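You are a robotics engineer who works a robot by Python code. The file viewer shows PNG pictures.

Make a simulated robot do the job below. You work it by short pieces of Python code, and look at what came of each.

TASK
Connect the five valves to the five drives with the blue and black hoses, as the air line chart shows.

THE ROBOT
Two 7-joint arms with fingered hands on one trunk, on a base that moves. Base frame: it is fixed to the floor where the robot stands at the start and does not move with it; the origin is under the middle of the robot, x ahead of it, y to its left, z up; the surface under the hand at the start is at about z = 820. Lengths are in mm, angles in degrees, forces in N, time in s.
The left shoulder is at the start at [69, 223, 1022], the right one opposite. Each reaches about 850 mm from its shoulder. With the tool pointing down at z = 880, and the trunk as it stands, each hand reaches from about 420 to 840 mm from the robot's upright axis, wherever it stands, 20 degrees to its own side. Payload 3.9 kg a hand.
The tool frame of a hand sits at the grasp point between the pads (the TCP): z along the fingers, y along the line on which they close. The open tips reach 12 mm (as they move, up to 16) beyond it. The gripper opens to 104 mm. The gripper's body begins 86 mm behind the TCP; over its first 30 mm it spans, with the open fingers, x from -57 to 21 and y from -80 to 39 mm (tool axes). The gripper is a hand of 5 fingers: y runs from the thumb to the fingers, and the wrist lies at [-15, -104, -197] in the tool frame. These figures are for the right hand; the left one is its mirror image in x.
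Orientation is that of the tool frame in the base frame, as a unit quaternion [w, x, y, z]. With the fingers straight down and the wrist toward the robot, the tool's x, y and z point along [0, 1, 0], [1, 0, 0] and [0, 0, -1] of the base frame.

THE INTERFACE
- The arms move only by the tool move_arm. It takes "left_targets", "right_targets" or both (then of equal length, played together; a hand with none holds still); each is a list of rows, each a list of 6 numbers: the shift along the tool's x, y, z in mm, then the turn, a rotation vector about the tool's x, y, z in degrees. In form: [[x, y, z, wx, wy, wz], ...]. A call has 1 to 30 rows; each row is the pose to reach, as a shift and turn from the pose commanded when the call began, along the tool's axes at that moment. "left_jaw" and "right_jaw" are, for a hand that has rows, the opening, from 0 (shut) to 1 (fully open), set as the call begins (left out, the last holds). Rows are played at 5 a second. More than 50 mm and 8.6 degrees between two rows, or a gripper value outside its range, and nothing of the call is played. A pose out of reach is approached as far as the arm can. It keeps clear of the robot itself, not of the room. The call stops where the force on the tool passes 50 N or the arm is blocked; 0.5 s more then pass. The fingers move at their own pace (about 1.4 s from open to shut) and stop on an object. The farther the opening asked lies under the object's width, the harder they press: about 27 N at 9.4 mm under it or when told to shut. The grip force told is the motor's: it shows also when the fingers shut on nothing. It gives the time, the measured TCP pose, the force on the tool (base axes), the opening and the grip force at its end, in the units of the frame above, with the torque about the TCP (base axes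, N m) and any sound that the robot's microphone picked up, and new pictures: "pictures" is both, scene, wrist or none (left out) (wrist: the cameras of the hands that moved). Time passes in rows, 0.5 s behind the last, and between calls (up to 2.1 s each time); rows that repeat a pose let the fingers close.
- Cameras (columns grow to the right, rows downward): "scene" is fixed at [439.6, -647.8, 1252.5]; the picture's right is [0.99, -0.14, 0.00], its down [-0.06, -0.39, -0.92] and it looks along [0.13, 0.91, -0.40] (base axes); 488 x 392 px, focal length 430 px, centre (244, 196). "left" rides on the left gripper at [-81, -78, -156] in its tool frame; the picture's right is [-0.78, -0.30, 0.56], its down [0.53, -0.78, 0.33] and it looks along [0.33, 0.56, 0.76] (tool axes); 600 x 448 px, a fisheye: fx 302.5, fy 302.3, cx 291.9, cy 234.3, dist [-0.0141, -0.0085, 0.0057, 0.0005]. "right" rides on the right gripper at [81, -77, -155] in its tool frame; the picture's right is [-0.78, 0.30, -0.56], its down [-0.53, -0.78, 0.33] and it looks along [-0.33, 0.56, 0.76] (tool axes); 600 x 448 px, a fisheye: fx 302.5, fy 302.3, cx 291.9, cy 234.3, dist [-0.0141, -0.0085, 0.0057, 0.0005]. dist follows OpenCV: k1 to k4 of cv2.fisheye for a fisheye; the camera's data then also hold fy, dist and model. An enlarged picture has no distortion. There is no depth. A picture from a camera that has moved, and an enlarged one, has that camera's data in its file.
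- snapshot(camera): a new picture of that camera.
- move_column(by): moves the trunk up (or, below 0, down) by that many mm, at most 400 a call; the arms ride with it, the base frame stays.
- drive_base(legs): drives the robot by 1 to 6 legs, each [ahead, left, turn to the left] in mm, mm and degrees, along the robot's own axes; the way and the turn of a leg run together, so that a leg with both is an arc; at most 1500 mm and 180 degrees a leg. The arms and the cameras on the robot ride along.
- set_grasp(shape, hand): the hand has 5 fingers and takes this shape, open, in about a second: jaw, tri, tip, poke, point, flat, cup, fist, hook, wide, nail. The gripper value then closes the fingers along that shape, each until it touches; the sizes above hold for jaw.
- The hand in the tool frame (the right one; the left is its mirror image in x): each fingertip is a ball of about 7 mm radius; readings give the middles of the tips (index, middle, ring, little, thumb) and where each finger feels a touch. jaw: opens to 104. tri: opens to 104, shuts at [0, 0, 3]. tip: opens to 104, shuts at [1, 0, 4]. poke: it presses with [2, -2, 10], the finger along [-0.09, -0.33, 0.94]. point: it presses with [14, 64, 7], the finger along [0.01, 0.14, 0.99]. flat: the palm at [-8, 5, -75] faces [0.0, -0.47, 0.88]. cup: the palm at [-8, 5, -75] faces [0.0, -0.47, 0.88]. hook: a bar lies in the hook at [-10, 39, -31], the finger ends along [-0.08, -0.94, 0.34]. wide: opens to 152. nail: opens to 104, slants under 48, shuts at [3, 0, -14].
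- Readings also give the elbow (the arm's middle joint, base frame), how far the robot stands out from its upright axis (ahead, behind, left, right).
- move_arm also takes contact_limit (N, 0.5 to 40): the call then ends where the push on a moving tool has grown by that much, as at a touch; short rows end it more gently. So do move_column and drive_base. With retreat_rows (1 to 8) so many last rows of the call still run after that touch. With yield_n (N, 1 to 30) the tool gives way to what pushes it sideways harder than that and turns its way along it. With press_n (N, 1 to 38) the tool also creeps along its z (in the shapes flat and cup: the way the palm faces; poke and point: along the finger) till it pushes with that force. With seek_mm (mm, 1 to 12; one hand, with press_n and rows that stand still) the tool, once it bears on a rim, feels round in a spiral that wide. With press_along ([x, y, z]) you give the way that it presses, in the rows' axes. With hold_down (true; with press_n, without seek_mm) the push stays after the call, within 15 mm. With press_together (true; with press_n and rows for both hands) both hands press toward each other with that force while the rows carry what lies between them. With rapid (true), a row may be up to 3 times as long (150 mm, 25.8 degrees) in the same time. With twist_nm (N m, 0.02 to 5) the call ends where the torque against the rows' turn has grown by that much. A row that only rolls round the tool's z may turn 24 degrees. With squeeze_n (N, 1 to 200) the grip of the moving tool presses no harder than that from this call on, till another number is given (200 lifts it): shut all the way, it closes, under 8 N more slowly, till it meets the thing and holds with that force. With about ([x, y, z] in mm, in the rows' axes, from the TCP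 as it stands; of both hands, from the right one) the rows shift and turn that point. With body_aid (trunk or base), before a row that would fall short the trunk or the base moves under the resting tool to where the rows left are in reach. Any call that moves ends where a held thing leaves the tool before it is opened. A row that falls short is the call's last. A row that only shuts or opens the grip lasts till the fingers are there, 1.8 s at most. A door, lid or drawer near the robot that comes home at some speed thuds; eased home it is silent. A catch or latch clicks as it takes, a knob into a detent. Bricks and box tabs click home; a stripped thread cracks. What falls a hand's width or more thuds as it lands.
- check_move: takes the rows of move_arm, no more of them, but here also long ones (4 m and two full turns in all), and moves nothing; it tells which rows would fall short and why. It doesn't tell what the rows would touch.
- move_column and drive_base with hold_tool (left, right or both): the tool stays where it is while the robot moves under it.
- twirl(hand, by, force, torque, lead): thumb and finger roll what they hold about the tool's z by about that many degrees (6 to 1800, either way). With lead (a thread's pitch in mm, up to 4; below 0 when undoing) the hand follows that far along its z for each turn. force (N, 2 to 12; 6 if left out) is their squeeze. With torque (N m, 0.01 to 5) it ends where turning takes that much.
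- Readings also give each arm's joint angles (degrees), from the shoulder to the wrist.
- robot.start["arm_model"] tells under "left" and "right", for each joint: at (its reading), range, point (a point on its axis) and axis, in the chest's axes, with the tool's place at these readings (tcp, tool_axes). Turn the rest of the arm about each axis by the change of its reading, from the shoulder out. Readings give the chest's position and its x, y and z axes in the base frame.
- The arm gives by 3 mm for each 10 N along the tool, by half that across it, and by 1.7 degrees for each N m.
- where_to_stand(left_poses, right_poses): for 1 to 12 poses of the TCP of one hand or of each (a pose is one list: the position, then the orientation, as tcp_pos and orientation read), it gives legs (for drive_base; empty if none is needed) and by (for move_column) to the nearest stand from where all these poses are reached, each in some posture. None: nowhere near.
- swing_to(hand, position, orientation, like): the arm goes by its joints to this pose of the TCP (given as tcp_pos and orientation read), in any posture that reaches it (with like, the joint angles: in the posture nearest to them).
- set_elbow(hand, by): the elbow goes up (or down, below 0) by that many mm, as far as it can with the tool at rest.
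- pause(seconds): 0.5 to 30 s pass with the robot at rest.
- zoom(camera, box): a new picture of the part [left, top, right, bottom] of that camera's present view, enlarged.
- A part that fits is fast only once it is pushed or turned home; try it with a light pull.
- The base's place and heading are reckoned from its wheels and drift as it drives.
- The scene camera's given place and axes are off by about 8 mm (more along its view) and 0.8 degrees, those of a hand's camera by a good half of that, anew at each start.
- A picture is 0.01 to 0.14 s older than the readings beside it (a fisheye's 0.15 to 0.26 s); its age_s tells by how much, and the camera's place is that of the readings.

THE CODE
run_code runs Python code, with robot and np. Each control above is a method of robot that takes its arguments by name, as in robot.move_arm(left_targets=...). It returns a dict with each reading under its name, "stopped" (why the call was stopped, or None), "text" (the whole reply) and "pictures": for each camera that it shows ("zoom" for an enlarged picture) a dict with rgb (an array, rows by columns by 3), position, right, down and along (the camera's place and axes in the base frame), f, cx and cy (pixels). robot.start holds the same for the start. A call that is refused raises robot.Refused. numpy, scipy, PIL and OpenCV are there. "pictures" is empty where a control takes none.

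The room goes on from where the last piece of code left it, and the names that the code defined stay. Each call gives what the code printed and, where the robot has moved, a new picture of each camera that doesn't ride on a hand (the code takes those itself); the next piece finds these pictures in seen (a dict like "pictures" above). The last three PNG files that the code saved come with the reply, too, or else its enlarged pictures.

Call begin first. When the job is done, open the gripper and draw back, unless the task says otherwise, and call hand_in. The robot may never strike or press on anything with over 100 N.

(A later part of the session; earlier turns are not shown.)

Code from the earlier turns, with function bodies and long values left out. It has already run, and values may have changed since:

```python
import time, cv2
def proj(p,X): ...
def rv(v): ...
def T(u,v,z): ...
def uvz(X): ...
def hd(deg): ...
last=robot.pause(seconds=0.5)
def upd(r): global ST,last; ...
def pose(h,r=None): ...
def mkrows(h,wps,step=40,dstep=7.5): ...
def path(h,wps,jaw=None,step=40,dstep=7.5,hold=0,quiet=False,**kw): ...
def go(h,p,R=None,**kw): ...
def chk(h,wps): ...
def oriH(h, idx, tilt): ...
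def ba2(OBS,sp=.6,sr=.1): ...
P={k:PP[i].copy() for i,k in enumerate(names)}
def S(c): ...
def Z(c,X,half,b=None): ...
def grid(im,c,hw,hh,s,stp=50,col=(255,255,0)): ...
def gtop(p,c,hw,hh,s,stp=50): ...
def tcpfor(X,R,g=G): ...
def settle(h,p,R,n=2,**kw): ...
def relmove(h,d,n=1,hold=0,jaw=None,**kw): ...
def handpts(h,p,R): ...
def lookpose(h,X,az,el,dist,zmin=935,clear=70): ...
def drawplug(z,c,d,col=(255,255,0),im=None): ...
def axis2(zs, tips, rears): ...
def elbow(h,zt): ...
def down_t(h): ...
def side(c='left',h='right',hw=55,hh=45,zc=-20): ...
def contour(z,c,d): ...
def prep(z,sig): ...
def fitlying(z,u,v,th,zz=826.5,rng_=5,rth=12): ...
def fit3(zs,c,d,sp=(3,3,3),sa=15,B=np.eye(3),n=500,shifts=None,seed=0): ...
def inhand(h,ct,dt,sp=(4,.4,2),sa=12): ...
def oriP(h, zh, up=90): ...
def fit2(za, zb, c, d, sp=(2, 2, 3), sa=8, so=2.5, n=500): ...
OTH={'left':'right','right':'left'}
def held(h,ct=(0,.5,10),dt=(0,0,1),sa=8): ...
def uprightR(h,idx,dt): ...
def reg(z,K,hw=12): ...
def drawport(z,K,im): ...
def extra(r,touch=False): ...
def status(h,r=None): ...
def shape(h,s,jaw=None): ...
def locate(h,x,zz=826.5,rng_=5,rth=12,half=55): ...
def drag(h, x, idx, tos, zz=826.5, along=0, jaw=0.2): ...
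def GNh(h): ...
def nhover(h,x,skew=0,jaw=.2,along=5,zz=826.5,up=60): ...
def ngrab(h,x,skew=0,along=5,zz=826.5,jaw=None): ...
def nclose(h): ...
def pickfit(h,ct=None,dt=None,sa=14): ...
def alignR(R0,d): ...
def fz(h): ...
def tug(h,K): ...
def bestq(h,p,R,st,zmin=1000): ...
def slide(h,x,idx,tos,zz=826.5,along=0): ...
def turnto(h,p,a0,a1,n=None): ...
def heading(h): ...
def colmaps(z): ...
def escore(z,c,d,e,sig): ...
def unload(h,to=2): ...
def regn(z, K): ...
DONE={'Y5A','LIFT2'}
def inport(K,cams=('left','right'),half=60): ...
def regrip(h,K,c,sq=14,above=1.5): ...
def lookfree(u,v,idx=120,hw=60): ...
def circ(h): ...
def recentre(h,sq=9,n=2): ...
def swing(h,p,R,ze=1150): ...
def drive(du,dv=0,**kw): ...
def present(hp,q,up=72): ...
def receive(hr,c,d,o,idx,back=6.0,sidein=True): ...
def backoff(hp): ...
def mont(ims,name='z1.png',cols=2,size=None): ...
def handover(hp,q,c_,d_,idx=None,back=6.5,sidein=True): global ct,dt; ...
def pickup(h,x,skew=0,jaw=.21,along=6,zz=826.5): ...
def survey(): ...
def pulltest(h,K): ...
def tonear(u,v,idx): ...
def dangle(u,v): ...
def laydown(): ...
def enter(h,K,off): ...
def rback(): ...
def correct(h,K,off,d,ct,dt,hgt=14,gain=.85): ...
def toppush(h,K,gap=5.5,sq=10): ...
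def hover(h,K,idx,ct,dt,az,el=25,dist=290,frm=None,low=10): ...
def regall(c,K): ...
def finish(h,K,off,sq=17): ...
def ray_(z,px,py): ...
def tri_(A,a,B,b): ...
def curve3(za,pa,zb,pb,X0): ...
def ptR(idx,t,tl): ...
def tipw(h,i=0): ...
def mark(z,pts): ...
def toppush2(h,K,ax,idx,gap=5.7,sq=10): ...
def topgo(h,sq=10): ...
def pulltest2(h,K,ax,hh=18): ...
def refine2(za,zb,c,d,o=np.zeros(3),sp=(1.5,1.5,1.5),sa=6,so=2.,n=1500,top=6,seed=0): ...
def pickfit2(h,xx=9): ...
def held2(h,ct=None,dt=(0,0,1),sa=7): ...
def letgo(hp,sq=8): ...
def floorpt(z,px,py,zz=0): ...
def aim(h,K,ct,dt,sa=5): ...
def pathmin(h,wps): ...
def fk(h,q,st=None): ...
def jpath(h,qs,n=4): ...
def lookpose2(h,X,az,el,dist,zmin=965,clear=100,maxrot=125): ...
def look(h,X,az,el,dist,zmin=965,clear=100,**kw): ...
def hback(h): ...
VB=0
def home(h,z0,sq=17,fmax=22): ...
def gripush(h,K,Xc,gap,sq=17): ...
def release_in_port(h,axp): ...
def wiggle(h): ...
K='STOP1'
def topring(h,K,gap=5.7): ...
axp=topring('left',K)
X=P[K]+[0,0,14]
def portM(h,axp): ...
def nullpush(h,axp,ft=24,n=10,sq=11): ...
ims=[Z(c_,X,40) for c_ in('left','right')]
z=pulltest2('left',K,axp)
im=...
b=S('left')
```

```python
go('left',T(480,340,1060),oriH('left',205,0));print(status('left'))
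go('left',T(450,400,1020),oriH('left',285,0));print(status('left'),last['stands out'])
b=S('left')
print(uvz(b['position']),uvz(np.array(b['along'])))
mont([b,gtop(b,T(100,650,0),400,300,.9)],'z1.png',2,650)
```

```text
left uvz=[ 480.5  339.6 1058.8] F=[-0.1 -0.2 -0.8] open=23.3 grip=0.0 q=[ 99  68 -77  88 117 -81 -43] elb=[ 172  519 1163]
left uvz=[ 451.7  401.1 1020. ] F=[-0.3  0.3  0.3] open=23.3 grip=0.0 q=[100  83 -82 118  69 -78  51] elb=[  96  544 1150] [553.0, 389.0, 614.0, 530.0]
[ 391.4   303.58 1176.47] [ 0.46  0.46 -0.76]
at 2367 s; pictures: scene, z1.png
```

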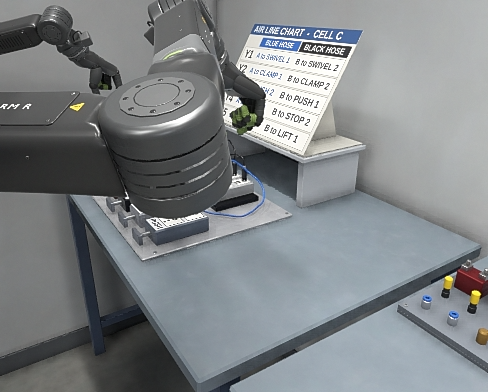

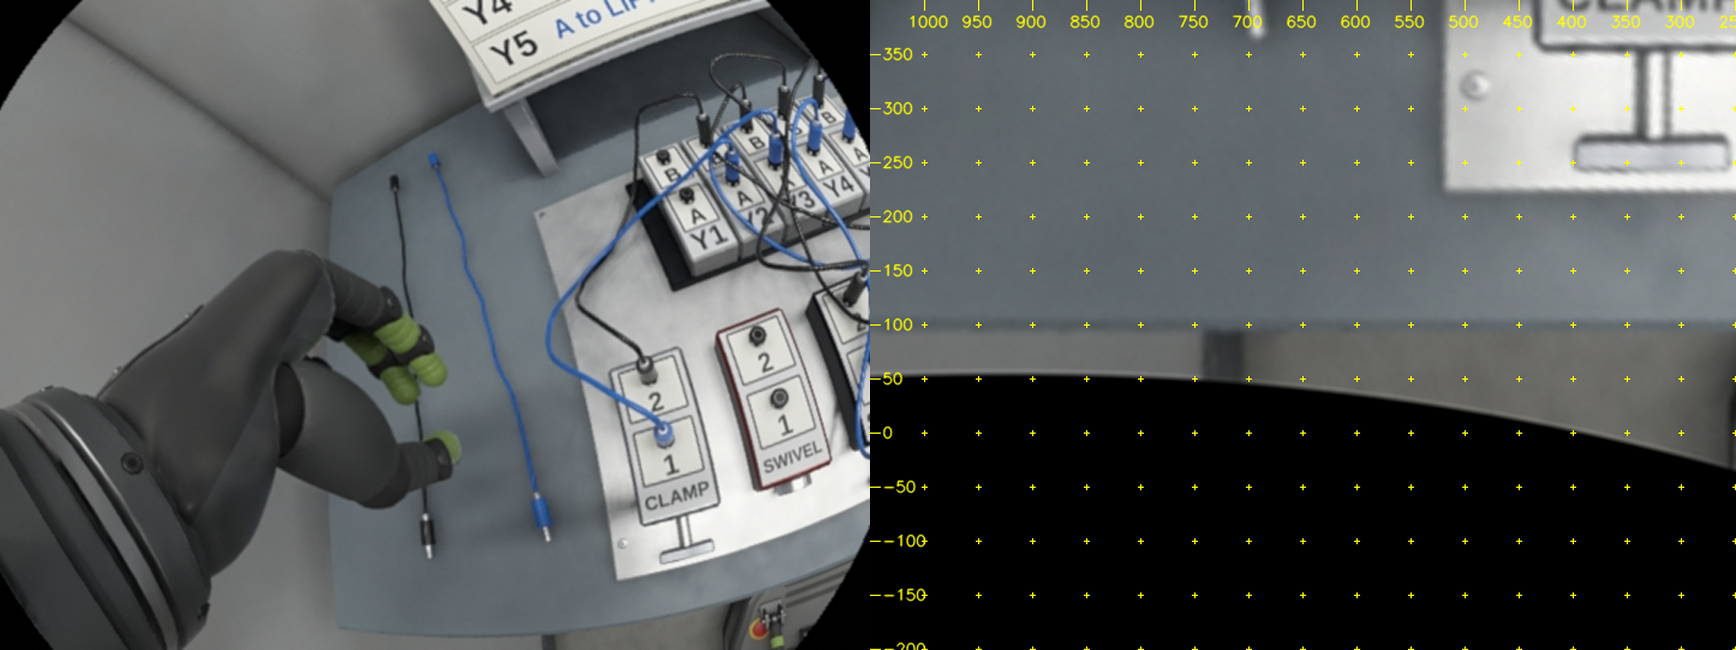

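```python
go('left',T(480,330,1060),oriH('left',230,0));print(status('left'))
R_=oriH('right',215,0)@rv([-15,0,0])
wps=[(T(450,-300,1020),oriH('right',150,0)),(T(380,-330,980),R_)]
print(pathmin('right',wps),chk('right',wps)[:150])
path('right',wps);print(status('right'))
b=S('right');print(uvz(b['position']),uvz(np.array(b['along'])))
im=b['rgb'].copy()
for u_ in (100,150,200,250,305):
    for z_ in (700,760,820,900,1000):
        px=proj(b,T(u_,0,z_));cv2.circle(im,(int(px[0]),int(px[1])),2,(255,0,0) if z_==820 else (255,255,0),-1)
mont([im],'z1.png',1,900)
print([k for k in last if 'chest' in k])
```

```text
left uvz=[ 477.9  330.2 1060.4] F=[ 0.8 -0.   0.2] open=23.3 grip=0.0 q=[101  73 -79 101 103 -71 -11] elb=[ 142  529 1164]
(971, 441, 538) every row is in reach
right fingertips at the last pose, as now bent (base frame): [[465.0, -138.0, 998.0], [498.0, -145.0, 1023.0], [511.0, -134.0, 1
right uvz=[ 377.3 -328.9  977.7] F=[-0.8  1.  -0.5] open=27.0 grip=0.1 q=[  74   65  -63   84  133 -109  -94] elb=[ 184 -511 1105]
[ 376.11 -477.62 1116.1 ] [-0.14  0.8  -0.59]
['chest position', 'chest axes']
at 2373 s; pictures: scene, z1.png
```

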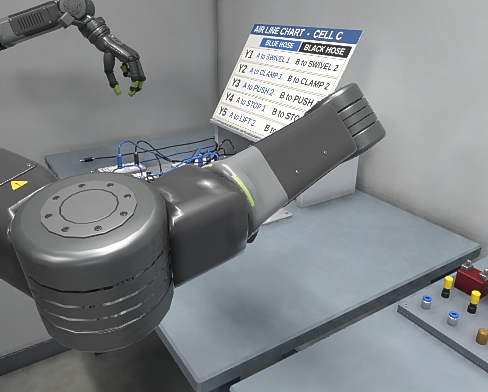

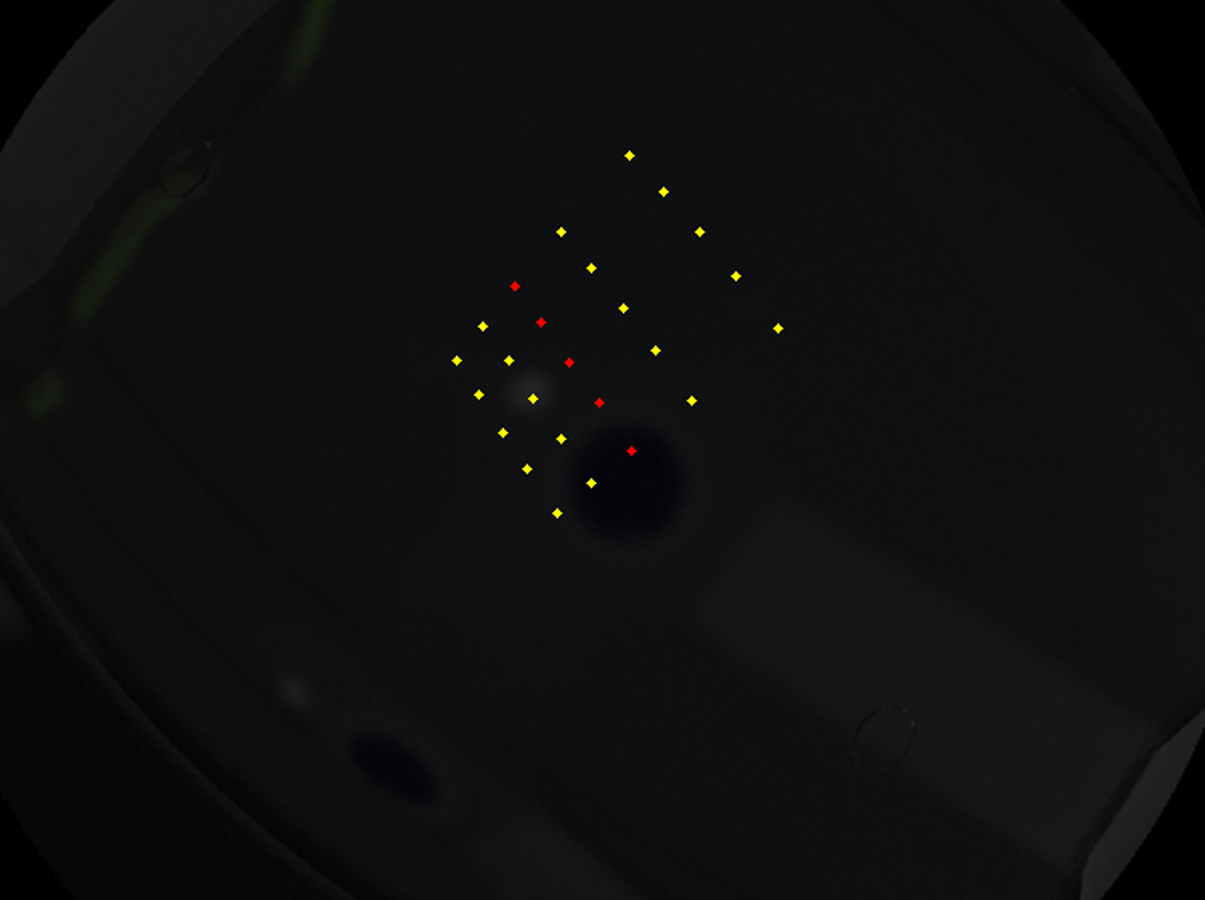

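```python
go('right',T(400,-320,940),oriH('right',185,0)@rv([8,0,0]));print(status('right'))
b=S('right');print(uvz(b['position']),uvz(np.array(b['along'])))
im=b['rgb'].copy()
for u_ in (100,150,200,250,305):
    for z_ in (700,760,820,900,1000):
        px=proj(b,T(u_,0,z_));cv2.circle(im,(int(px[0]),int(px[1])),2,(255,0,0) if z_==820 else (255,255,0),-1)
mont([im],'z1.png',1,900)
```

```text
right uvz=[ 400.  -319.3  941. ] F=[ 0.1 -0.8  0.5] open=27.0 grip=0.0 q=[ 73  71 -64 103 111 -85 -64] elb=[ 151 -526 1112]
[ 320.19 -384.48 1115.01] [ 0.3   0.47 -0.83]
at 2375 s; pictures: scene, z1.png
```

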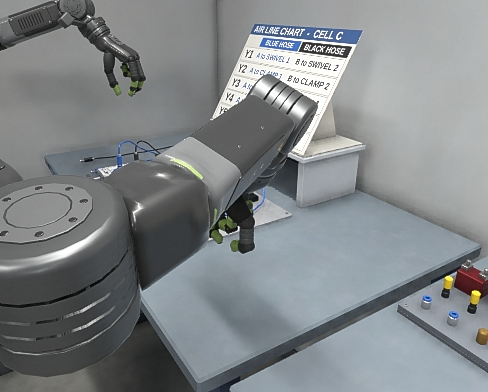

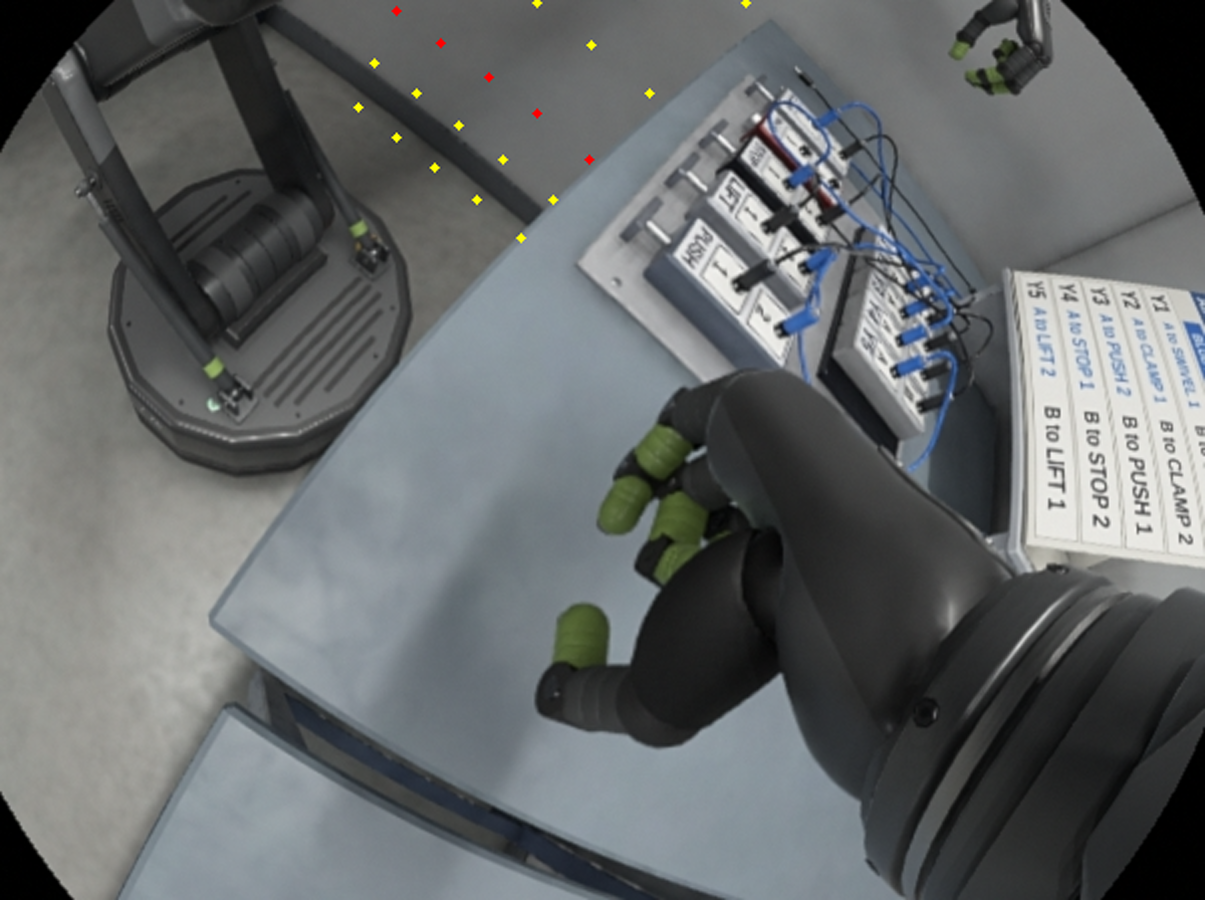

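```python
path('right',[(T(440,-280,1000),oriH('right',140,0)),(T(500,-170,1050),oriH('right',100,0))]);print(status('right'))
go('left',T(520,260,1070),oriH('left',255,0));print(status('left'),last['stands out'])
print(last['chest position'],last['chest axes'])
drive(0,72)
def setst():
    global ST,VB,UB
    ST=(np.array(last['chest position'],float),np.array(last['chest axes'],float).T);x_,y_,a_=last['robot x, y, heading'];UB,VB=uvz(np.array([x_,y_,0]))[:2];print('ST',uvz(ST[0]),UB,VB)
    for h in('left','right'):
        pf,Rf=fk(h,np.array(last[h+'_joint angles']));print(h,'fk err',uvz(pf-pose(h)[0]))
setst()
shape('right','tri',.25);shape('left','nail',.25)
print(status('left'),last['stands out'])
```

```text
right uvz=[ 501.6 -169.3 1049.7] F=[-0.3 -0.1  0.6] open=27.0 grip=0.0 q=[ 95  49 -71 113  69 -85  52] elb=[ 265 -455 1151]
left uvz=[ 521.9  259.3 1068.8] F=[0.7 0.4 0.4] open=23.3 grip=0.1 q=[104  60 -82 105  81 -74  32] elb=[ 209  500 1186] [574.0, 386.0, 568.0, 529.0]
[-4.2, -3.1, 1150.0] [[0.9098, 0.4108, -0.0598], [-0.4115, 0.9114, -0.0004], [0.0544, 0.025, 0.9982]]
base [ 6.1 68.5] 24.3 
ST [  -6.12   72.17 1150.7 ] 6.067515181941703 68.54885308680888
left fk err [-1.39 -0.77  0.87]
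right fk err [-2.07 -2.73  1.3 ]
left uvz=[ 521.   330.1 1068.9] F=[-0.3 -0.1 -0.1] open=26.4 grip=0.0 q=[104  60 -82 105  81 -74  32] elb=[ 207  570 1188] [576.0, 386.0, 568.0, 528.0]
at 2390 s; pictures: scene
```

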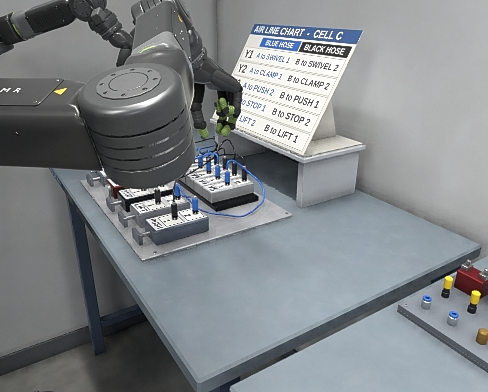

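```python
COL='black'
def wallv(): return VB+last['stands out'][2]
path('left',[(T(480,400,1030),oriH('left',280,0))]);elbow('left',1200);print(status('left'),wallv())
wps=[(T(450,470,980),oriH('left',313,0)),(T(410,535,925),oriH('left',346,0))]
t=chk('left',wps);print(t[:200])
if 'fall short' not in t:
    path('left',wps,dstep=8,step=25);print(status('left'),wallv())
    x,s,im=locate('left',(409,535,180),826.5,9,12)
    mont([im,S('left')],'z1.png',2,550)
```

```text
left uvz=[ 479.2  400.2 1031.2] F=[0.4 0.7 0.4] open=26.2 grip=0.0 q=[ 116   71 -102  117   70  -74   58] elb=[ 149  594 1198] 666.5488530868089
every row is in reach
left fingertips at the last pose, as now bent (base frame): [[155.0, 676.0, 938.0], [147.0, 651.0, 971.0], [132.0, 645.0, 979.0], [121.0, 642.0, 985.0], [161.0, 636.0, 939.0]]
left uvz=[410.  536.5 924.3] F=[-0.1  0.4  0.7] open=26.2 grip=0.2 q=[ 102   77 -107  116   55  -98  114] elb=[ 120  607 1169] 677.5488530868089
plug [405.3 533.8 181.2] score 0.49
at 2395 s; pictures: scene, z1.png
```

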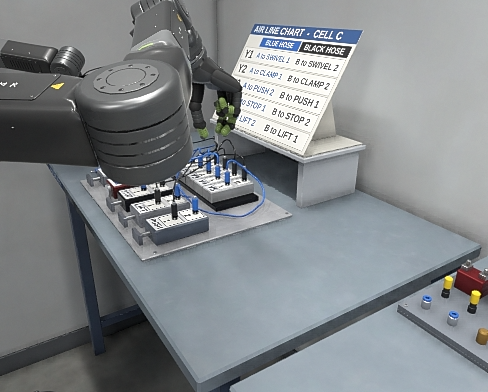

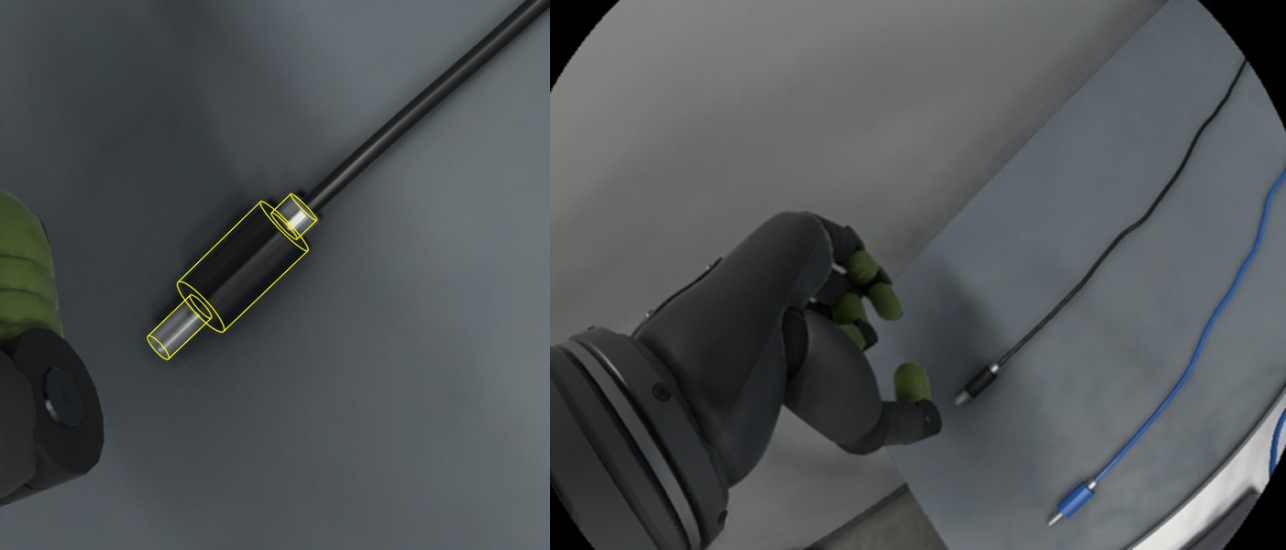

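```python
c_,d_,ims=pickup('left',x,skew=-6,jaw=.19,along=5.5);print(wallv())
mont(ims,'z1.png',2,500)
```

```text
left uvz=[397.5 533.  834.7] F=[-0.2 -0.4 -0.1] open=19.5 grip=0.1 q=[  90   72 -110  111   52  -93  131] elb=[ 146  601 1142]
plug [408.8 534.7 175.4] score 0.28
670.5488530868089
at 2400 s; pictures: scene, z1.png
```

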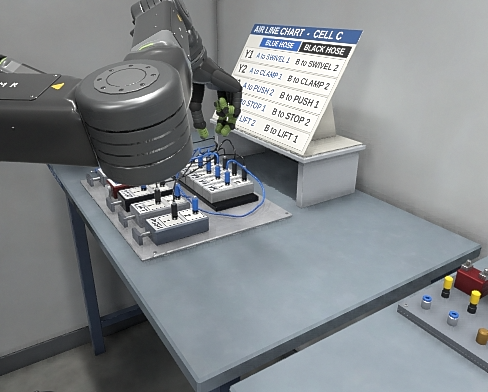

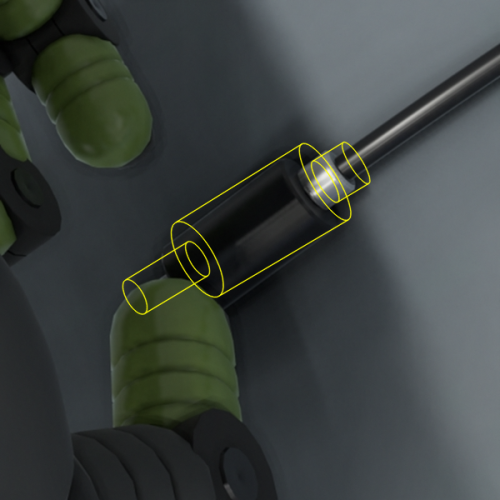

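```python
x1,s,im=locate('left',(404.5,533.5,181),826.5,2,3)
mont([im],'z1.png',1,600)
```

```text
plug [406.8 531.5 181.1] score 0.27
at 2400 s; pictures: z1.png
```

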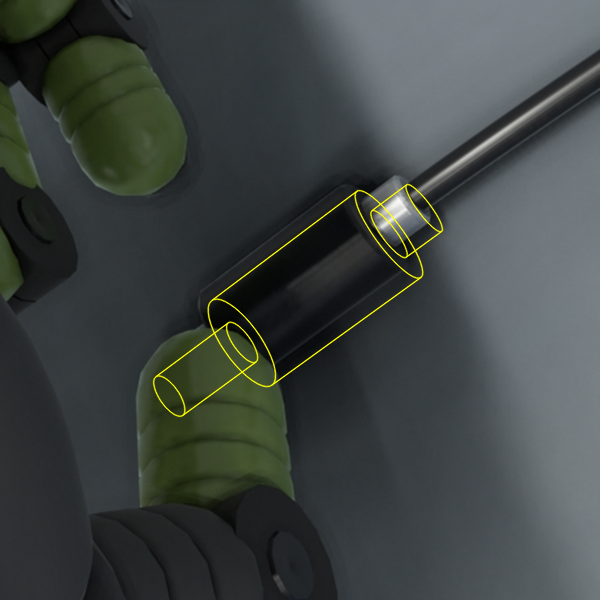

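```python
def ngrab2(h,x,skew=0,along=5,zz=826.5):
    R=oriH(h,x[2]+180+skew,0);Xg=T(x[0],x[1],zz+2.5)+along*hd(x[2]);q=tcpfor(Xg,R,GNh(h))
    settle(h,q+[0,0,15],R,step=6,hold=1,n=1)
    path(h,[(q+[0,0,13],R),(q+[0,0,-5],R)],step=2,contact_limit=2.5);print(status(h),extra(last,True))
    return Z(h,Xg,55)
x=np.array([406.2,532.8,181])
z0_=ngrab2('left',x,-6,5.5);ims=[z0_]
if pose('left')[0][2]>826.5-11.7:
    relmove('left',[0,0,0],1,hold=4,press_n=3.5);print(status('left'))
if pose('left')[0][2]<826.5-11.2:
    c_,d_,im=nclose('left');ims.append(im)
mont(ims,'z1.png',2,500)
```

```text
>> stopped in row 10 (left hand): contact
left uvz=[397.9 534.6 812.6] F=[0.1 0.9 1.5] open=20.0 grip=0.1 q=[  92   71 -115  110   51  -89  133] elb=[ 157  598 1141] STOP left_touch: [[-6.3, 13.3, -6.6], -, -, -, -] | stopped in row 10 (left hand): contact
left uvz=[397.9 534.8 812.3] F=[0.2 0.5 2.7] open=8.5 grip=5.1 q=[  92   71 -115  110   51  -89  133] elb=[ 155  593 1142] left_touch: [[-5.3, 9.1, -11.1], -, -, -, [-2.4, -6.9, -14.7]]
left uvz=[398.4 533.6 822.9] F=[-0.   0.2 -0.3] open=6.2 grip=13.3 q=[  93   72 -114  111   51  -90  132] elb=[ 150  595 1144] left_touch: [[-4.5, 4.5, -12.8], -, -, -, [-3.1, -7.1, -14.9]]
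inhand [ -7.2   -0.72 -10.64] [ 0.99 -0.04  0.17] 0.24
at 2407 s; pictures: scene, z1.png
```

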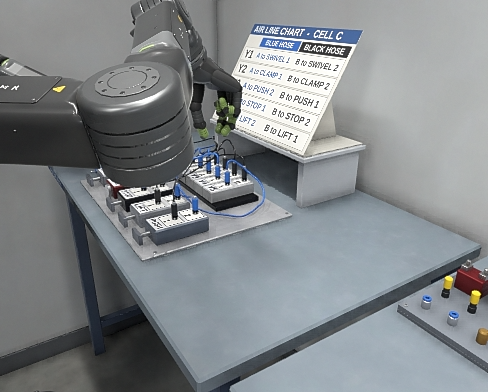

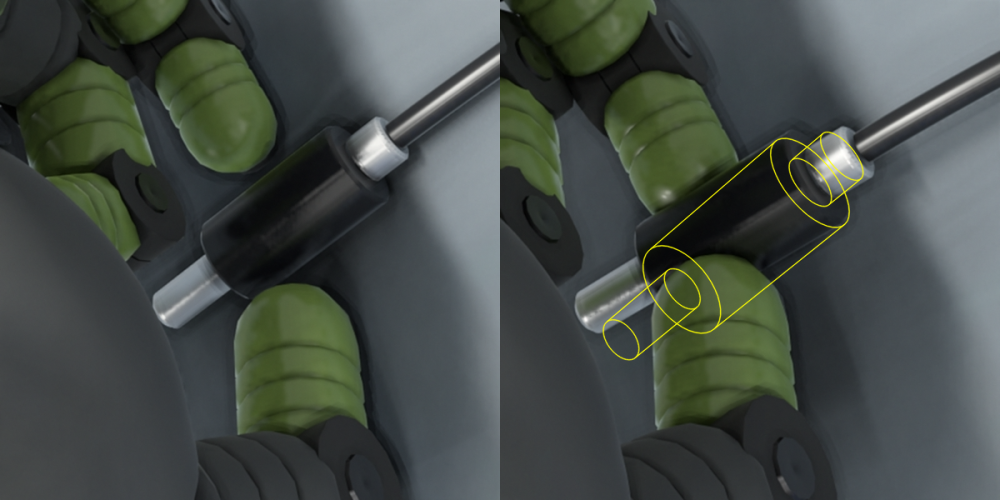

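```python
def pathv(h,wps):
    return round(max(uvz(handpts(h,p_,R_))[:,1].max() for p_,R_ in mkrows(h,wps,20,5)))
wps=[(T(405,533,900),oriH('left',345,0)),(T(435,540,1020),oriH('left',325,0)),(T(495,560,1180),oriH('left',305,0)),(T(530,570,1290),oriH('left',300,0))]
print(pathv('left',wps),chk('left',wps)[:300])
for p_,R_ in wps:
    m,Q,E=bestq('left',p_,R_,ST);print(m,None if Q is None else (Q.round(0),uvz(E).round(0)))
```

```text
625 every row is in reach
left fingertips at the last pose, as now bent (base frame): [[258.0, 744.0, 1301.0], [241.0, 742.0, 1346.0], [227.0, 750.0, 1354.0], [216.0, 755.0, 1359.0], [245.0, 727.0, 1305.0]]
20.359517837637966 (array([ 116.,   75., -127.,  116.,   55.,  -91.,  119.]), array([ 126.,  605., 1180.]))
20.707807587665016 (array([ 117.,   80., -105.,  114.,   60.,  -94.,   85.]), array([ 101.,  611., 1179.]))
26.17481073383688 (array([ 142.,   67., -114.,   87.,   78.,  -89.,   49.]), array([ 133.,  586., 1257.]))
24.213372617420532 (array([ 146.,   50., -116.,   56.,   89.,  -89.,   29.]), array([ 175.,  530., 1327.]))
at 2407 s; pictures: scene
```

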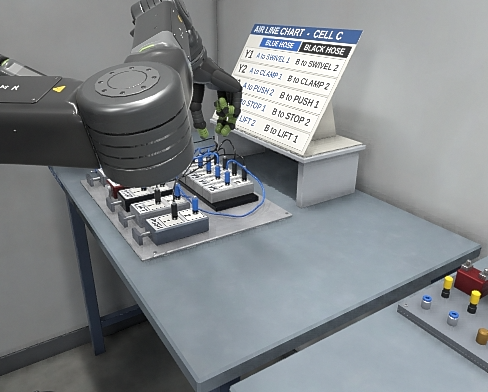

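```python
go('right',T(500,-60,1050),oriH('right',125,-20));print(status('right'))
path('left',wps,step=14,dstep=6,hold=8);print(status('left'),wallv())
upd(robot.pause(seconds=6))
X=T(580,510,870)
z=Z('right',X,130)
mont([mark(z,[T(580,510,820),T(580,510,850)]),S('left')],'z1.png',2,550)
```

```text
right uvz=[ 500.1  -60.7 1048.6] F=[-0.2  0.5 -0.5] open=27.2 grip=0.1 q=[ 84  49 -63 100  94 -70  21] elb=[ 258 -387 1123]
left uvz=[ 526.7  570.2 1292.9] F=[-0.1 -0.1  0.1] open=6.6 grip=13.4 q=[ 131   52  -86   59   70 -100   28] elb=[ 199  541 1290] 632.5488530868089
at 2425 s; pictures: scene, z1.png
```

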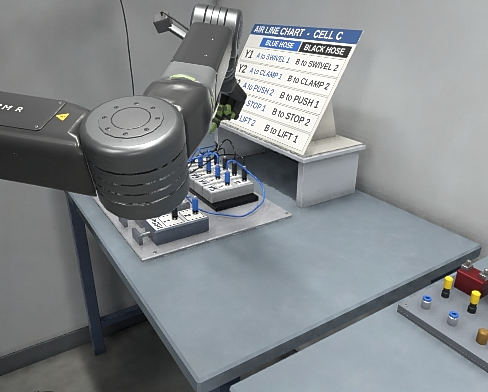

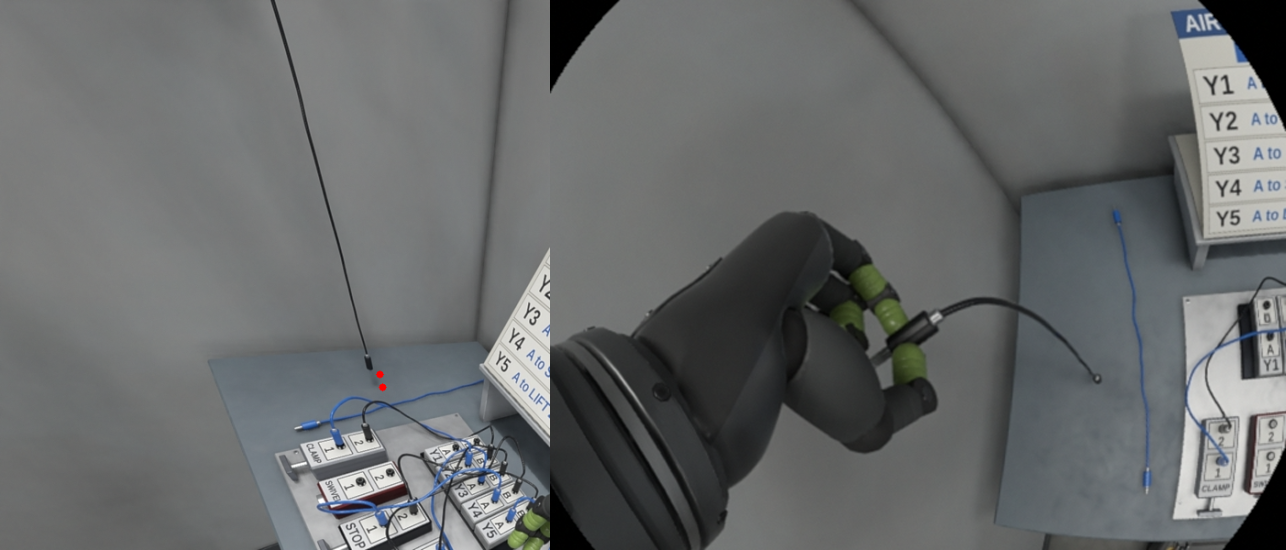

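```python
p0,R=pose('left')
path('left',[(p0+T(0,0,-36),R),(p0+T(0,-40,-64),R),(p0+T(-5,-110,-99),R)],step=7);print(status('left'),wallv())
s1=Z('right',T(570,500,850),90)
q=T(520,250,1020)
go('right',T(500,50,1090),oriH('right',160,0),jaw=.25);print(status('right'))
print(bestq('left',q,oriP('left',265,72),ST))
ok=present('left',q);print(wallv())
go('right',q+T(-15,-125,70),oriH('right',160,0),jaw=.25);print(status('right'))
c,d,o,ims=pickfit2('left',8.5)
mont([s1]+ims,'z1.png',3,450)
```

```text
left uvz=[ 521.4  459.8 1194.5] F=[ 1.2 -0.2  0.6] open=6.8 grip=12.9 q=[123  58 -88  90  73 -98  56] elb=[ 192  560 1250] 626.5488530868089
right uvz=[ 500.7   47.3 1089.8] F=[-0.  -0.1  0.4] open=27.2 grip=0.0 q=[ 92  28 -65  90  94 -78  -8] elb=[ 330 -291 1163]
(np.float64(45.5), array([ 38.19,  55.96, -30.79,  98.5 , 114.89, -41.49,  27.37]), array([ -87.71,  572.02, 1010.41]))
left uvz=[ 517.1  250.  1020.6] F=[-0.3 -0.6 -0.6] open=6.8 grip=12.8 q=[ 65  67 -70 100 145 -27   9] elb=[ 162  587 1095]
658.5488530868089
right uvz=[ 505.6  125.9 1091.4] F=[ 0.4 -0.5  0.1] open=27.2 grip=0.1 q=[ 94  16 -67  82  90 -76  -4] elb=[ 351 -226 1172]
pick c [ -8.08  -0.02 -12.12] d [ 1.    0.01 -0.07] world [ 517.55  256.32 1034.13] [ 0.04  0.38 -0.93] off [-0.87  1.25  0.52] scores 0.55 0.45
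at 2440 s; pictures: scene, z1.png
```

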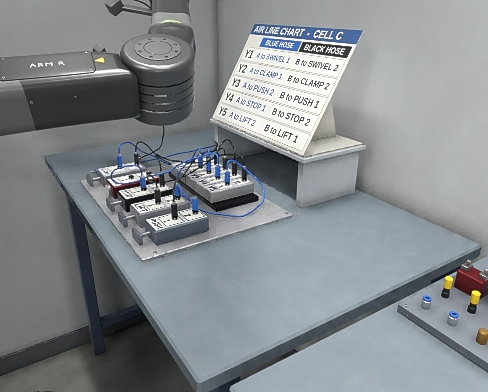

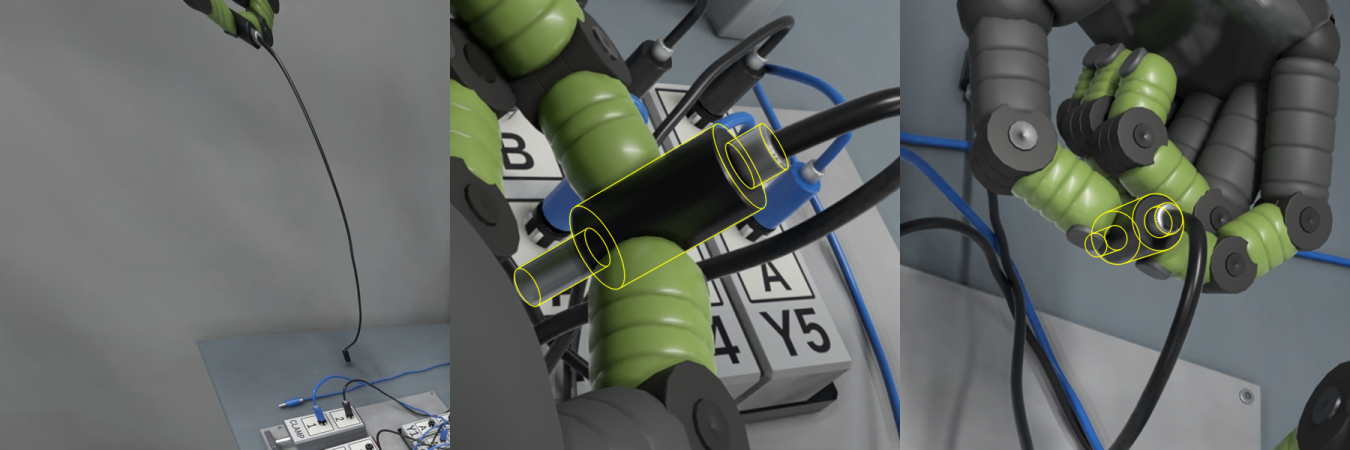

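```python
ok,ims=receive('right',c,d,o,178,5.5,True);print(ok)
mont(ims+[Z('left',c,50)],'z1.png',3,450)
```

```text
right uvz=[ 515.6  245.6 1062.8] F=[0.3 0.3 0.2] open=27.2 grip=0.1 q=[ 82   4 -61  70  97 -60 -32] elb=[ 355 -157 1101]
recv fit [-0.52  2.01 -0.76] [ 0.04  0.37 -0.93] 0.5 picker view [ 0.07  0.37 -0.93] 0.52
  circ [ 0.1 -3.4] 11.2 0.0
right uvz=[ 517.2  257.2 1045.6] F=[0.  1.2 1.4] open=0.0 grip=9.0 q=[ 80   3 -61  68  96 -58 -34] elb=[ 351 -149 1090] left_touch: [[-5.3, 5.3, -14.4], -, -, -, [-4.1, -7.7, -15.8]] | right_touch: [[5.8, 0.1, 4.4], [-5.2, 0.9, 6.0], -, -, [-0.1, -9.2, 3.9]]
True
at 2451 s; pictures: scene, z1.png
```

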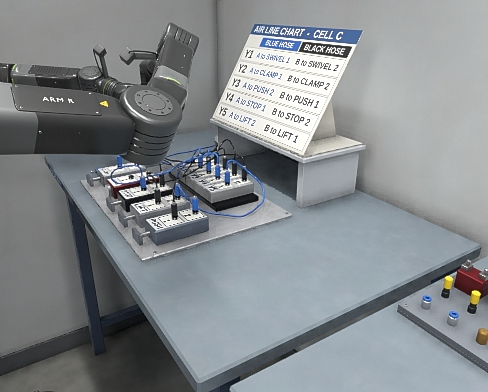

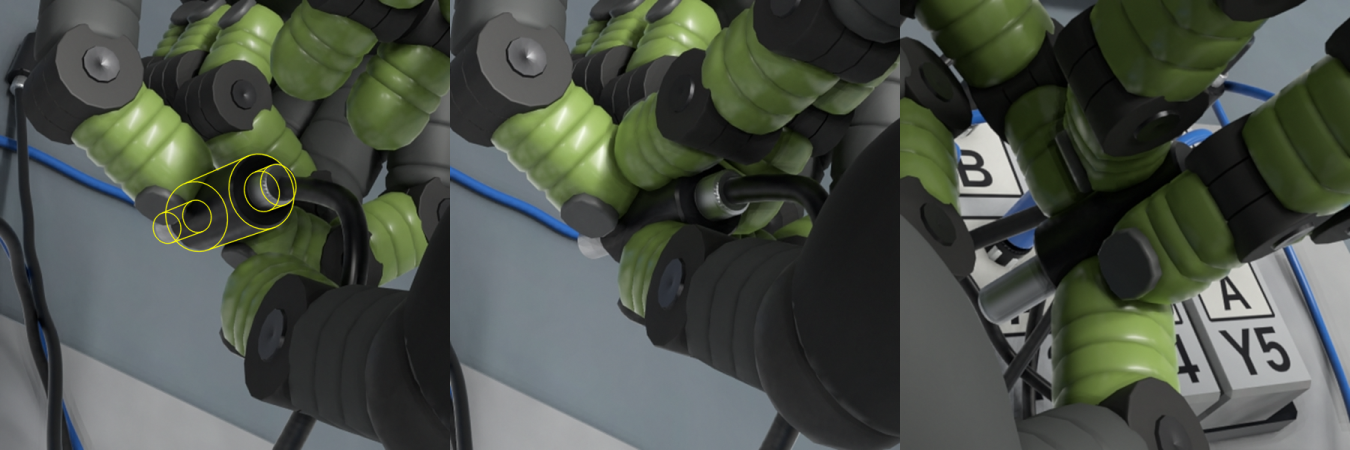

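```python
Rm=pose('right')[1];relmove('right',[0,0,0],1,hold=3,jaw=.19)
relmove('right',Rm@[0,-3.6,1.],2,hold=1)
relmove('right',[0,0,0],1,hold=6,jaw=0,squeeze_n=9);cc,r=circ('right');print(cc,r,status('right'),extra(last,True))
if abs(cc[0])<2.2 and 10.5<r<13:
    ct,dt,ims=letgo('left')
    mont(ims,'z1.png',2,500)
```

```text
[-0.14  1.57] 11.269315114992564 right uvz=[ 516.8  254.2 1042.9] F=[0.2 1.3 1.8] open=1.6 grip=9.2 q=[ 80   3 -61  69  96 -58 -34] elb=[ 351 -155 1089] left_touch: [[-4.6, 5.7, -13.9], -, -, -, [-4.8, -9.4, -15.6]] | right_touch: [[8.7, 6.4, 8.2], [-7.0, 5.1, 4.9], -, -, [-0.4, -5.3, 3.1]]
right uvz=[ 517.   254.  1041.9] F=[0.3 0.  0. ] open=1.3 grip=5.4 q=[ 79   3 -61  69  96 -58 -35] elb=[ 353 -150 1090] right_touch: [[5.4, 1.9, 4.9], [-5.2, 4.7, 4.1], -, -, [-0.1, -6.6, 3.0]] circ [-0.5  0. ] 11.7
held c [ 0.74 -0.83 11.88] d [0.03 0.03 1.  ] tip [ 1.49 -0.12 36.36] off [-0.33 -1.86  2.4 ] scores 0.38 0.55
at 2461 s; pictures: scene, z1.png
```

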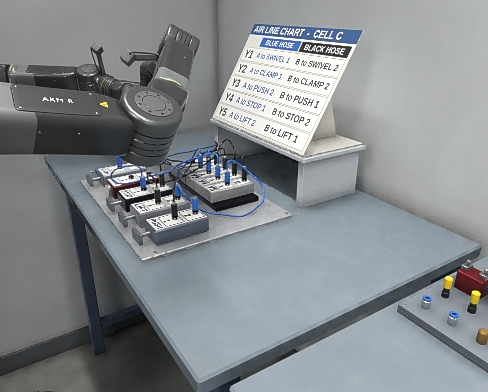

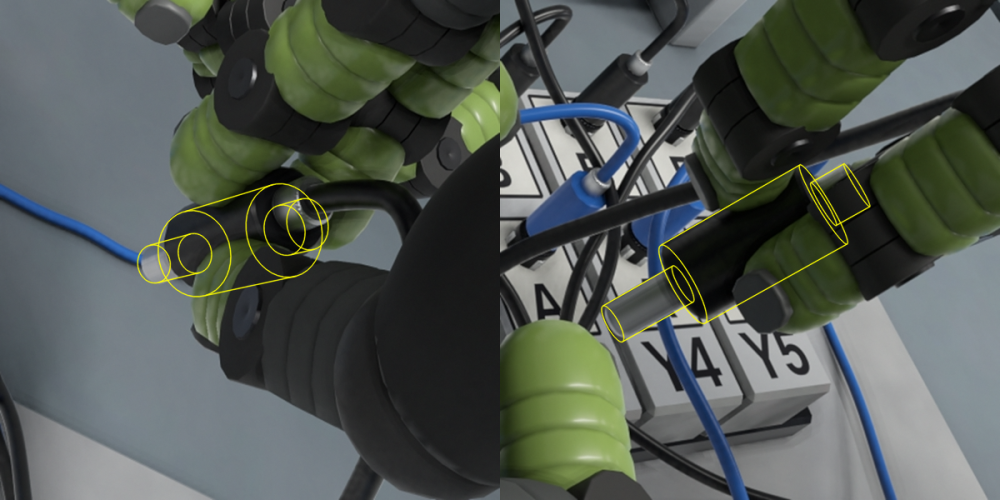

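```python
backoff('left');print(wallv())
drive(90,0);setst();print(status('right'),status('left'),wallv())
K='Y1B'
for i in (120,135,150,165,180):
    RL=uprightR('right',i,dt);q_=P[K]-RL@(ct+24.5*dt);print(i,np.round(bestq('right',q_,RL,ST)[0]),uvz(handpts('right',q_,RL))[:,0].max().round(0),end='; ')
X=P[K]+T(-15,0,15)
ims=[]
for c_ in('right','left'):
    z,o_,s_=regall(c_,K);print(c_,None if o_ is None else uvz(o_),s_);ims.append(Z(c_,X,70))
mont(ims,'z1.png',2,600)
```

```text
left uvz=[ 471.4  437.4 1040. ] F=[ 1.  -0.4  0.4] open=27.7 grip=0.1 q=[ 68  78 -48 101  97 -69  11] elb=[ 111  607 1135]
678.5488530868089
base [91.6 71.2] 24.3 
ST [  78.63   72.63 1159.6 ] 91.58307890691168 71.1848274418811
left fk err [-2.42 -0.72  2.9 ]
right fk err [-1.76 -1.2   1.78]
right uvz=[ 604.2  252.5 1042.1] F=[-0.  -0.1 -0.5] open=0.0 grip=5.4 q=[ 80   3 -62  69  96 -58 -35] elb=[ 439 -157 1094] left uvz=[ 560.6  436.6 1039.7] F=[-0.2  0.8  0. ] open=27.7 grip=0.1 q=[ 68  78 -49 101  97 -69  11] elb=[ 198  612 1138] 681.1848274418811
120 17.0 712.0; 135 19.0 715.0; 150 18.0 715.0; 165 16.0 710.0; 180 9.0 703.0; right [-3.76 -0.31  0.  ] 0.9357569813728333
left [-4.12 -3.18  0.  ] 0.9458456635475159
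at 2466 s; pictures: scene, z1.png
```

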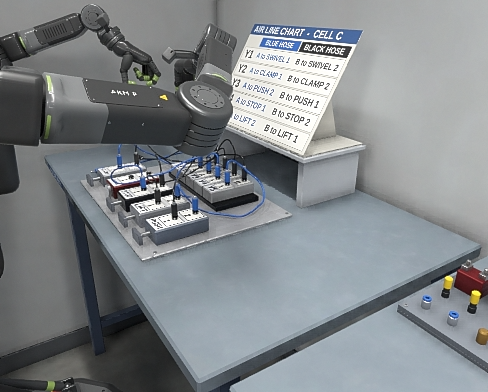

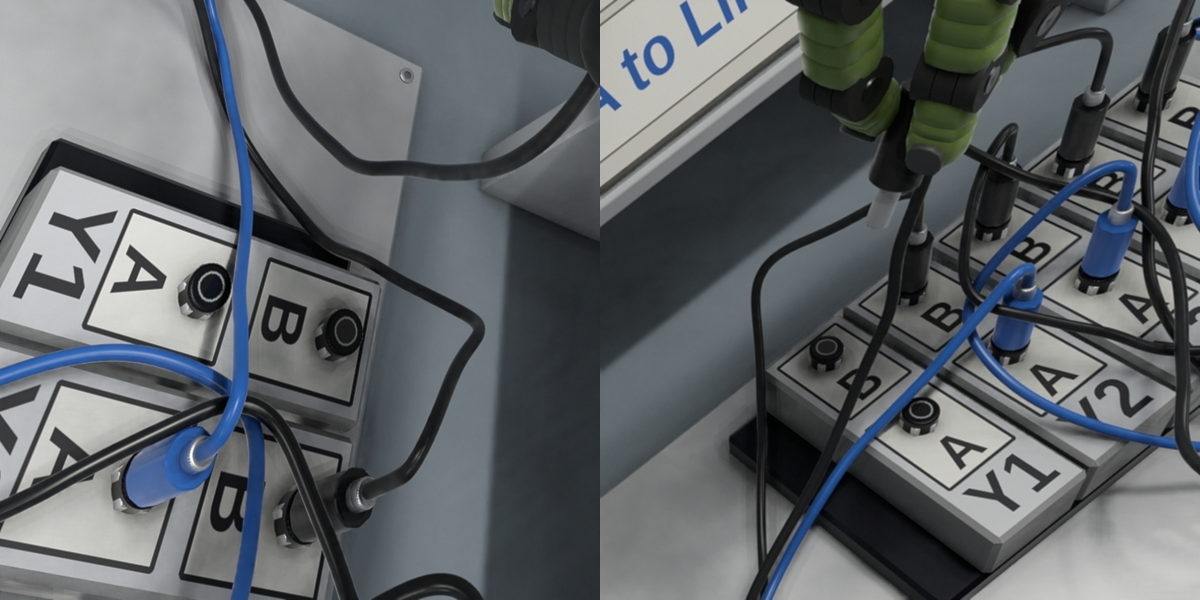

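```python
for k_ in P: P[k_]=P[k_]+T(-3.9,-1.5,0)
def hover(h,K,idx,ct,dt,az,el=25,dist=290,frm=None,low=10):
    RL=uprightR(h,idx,dt);tip=ct+24.5*dt;p,R0=pose(h)
    q=P[K]-RL@tip;f=np.zeros(3) if frm is None else frm;m=q+f+[0,0,100];m[2]=max(m[2],min(p[2],1020))
    path(h,[(m,RL),(q+f+[0,0,70],RL)],step=14)
    if frm is None: go(h,q+[0,0,17],RL,step=6,contact_limit=4,hold=1)
    else: path(h,[(q+f+[0,0,low],RL),(q+[0,0,low+2],RL),(q+[0,0,15],RL)],step=6,contact_limit=4,hold=1)
    print(status(h),circ(h)[0].round(1))
    look(OTH[h],P[K]+[0,0,10],az,el,dist,clear=105,zmin=965);print('wall',wallv())
    return aim(h,K,ct,dt,sa=6)
off,d,ct2,dt2,ims=hover('right',K,145,ct,dt,122,el=27,dist=300)
mont(ims+[S('left'),S('right')],'z1.png',2,500)
```

```text
right uvz=[657.6 226.5 933.2] F=[-0.5 -0.6  0.3] open=0.0 grip=4.9 q=[ 89  -3 -88  58  80 -55   7] elb=[ 445 -118 1137] [-1.  -0.6]
left uvz=[692.7 393.  981.2] F=[ 0.7  0.  -0.2] open=27.7 grip=0.0 q=[ 48  60 -36  84 117 -44 -82] elb=[ 254  570 1050]
wall 646.1848274418811
aim tip off [-3.32 -0.78 20.34] own [-3.35 -0.78 20.34] tilt [-2.59 -1.51] port [1.59 1.51] [2.22 2.73] sc 0.93 0.82 0.37 0.29
at 2474 s; pictures: scene, z1.png
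```

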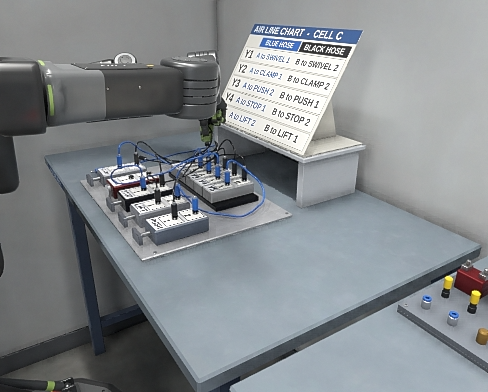

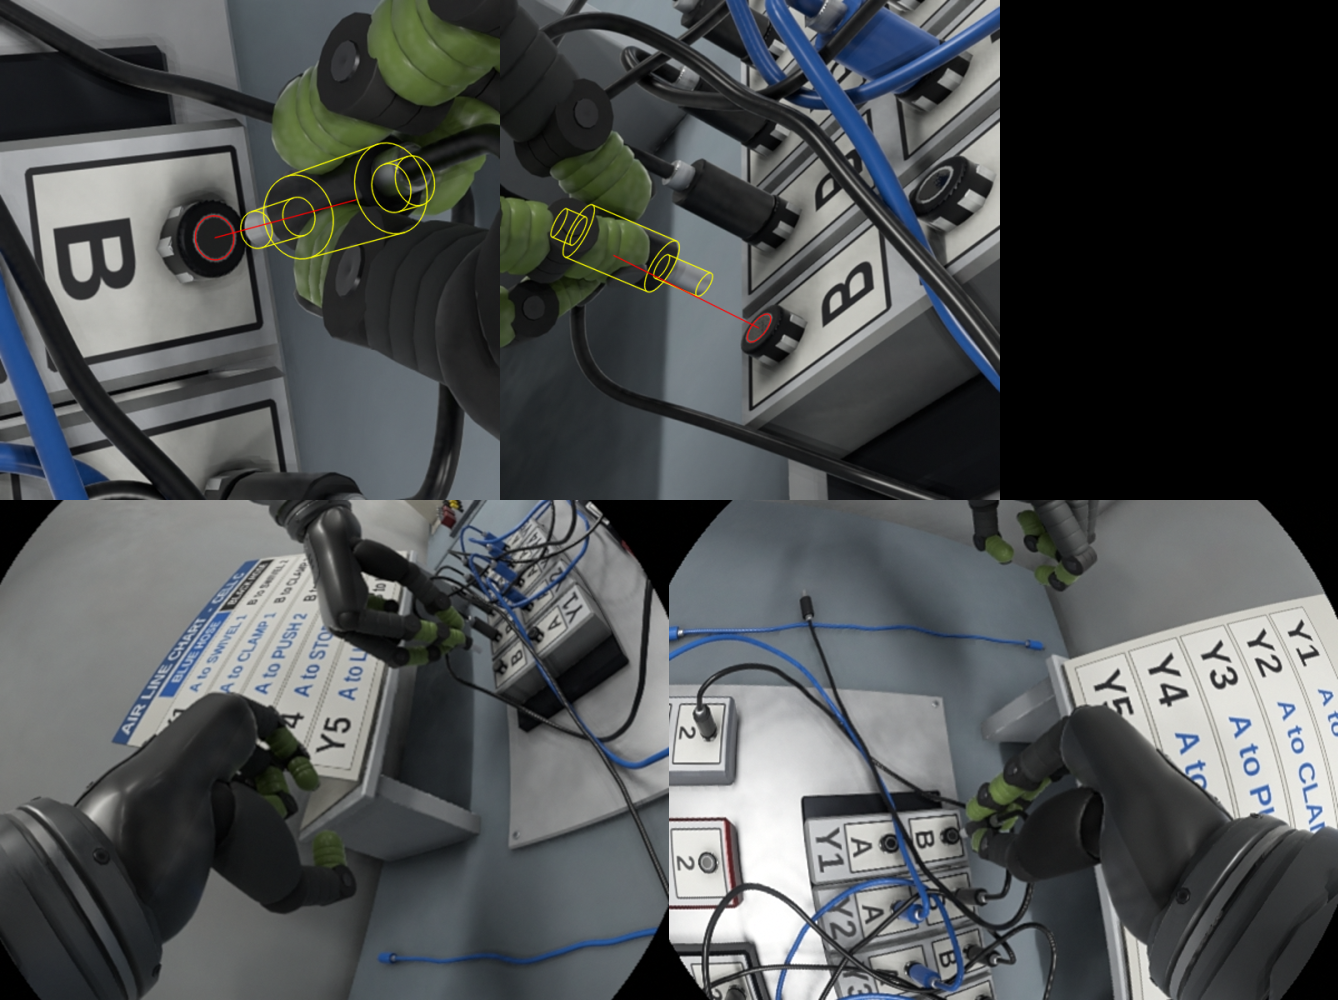

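```python
off,d,ct2,dt2,ims=correct('right',K,off,d,ct2,dt2,hgt=12,gain=.6)
axp=None
if np.linalg.norm(off[:2])<3.5:
    z0,dep=enter('right',K,off);X=P[K]+[0,0,12];ims.append(Z('left',X,40))
    if dep>5.5 and not last['stopped']: axp=topring('right',K)
    ims.append(Z('right',X,40));ims.append(Z('left',X,40))
mont(ims,'z1.png',3,450)
```

```text
aim tip off [ 0.33 -1.75 12.33] own [ 0.26 -1.76 12.33] tilt [-1.34 -1.07] port [1.79 2.14] [2.42 0.98] sc 0.91 0.84 0.37 0.33
enter 0.7:0.3 2.6:2.0 5.2:3.4 6.7:4.4 7.0:4.6 7.6:10.1 [-1.2 -1.9 10.1] [-0.7 -0.6]
unloaded [ 0.28 -1.04  1.41] 0.0
right uvz=[659.9 227.4 919.5] F=[-0.3 -0.7  0.4] open=0.0 gr right_touch: [[4.0, 1.0, 5.1], -, -, -, [-0.6, -4.8, 4.8]] [[9.1, 3.0, 3.9], [-9.7, 1.5, 3.0], [0.0, -9.2, 2.3]] [-0.2  0.4] 9.6
at 2492 s; pictures: scene, z1.png
```

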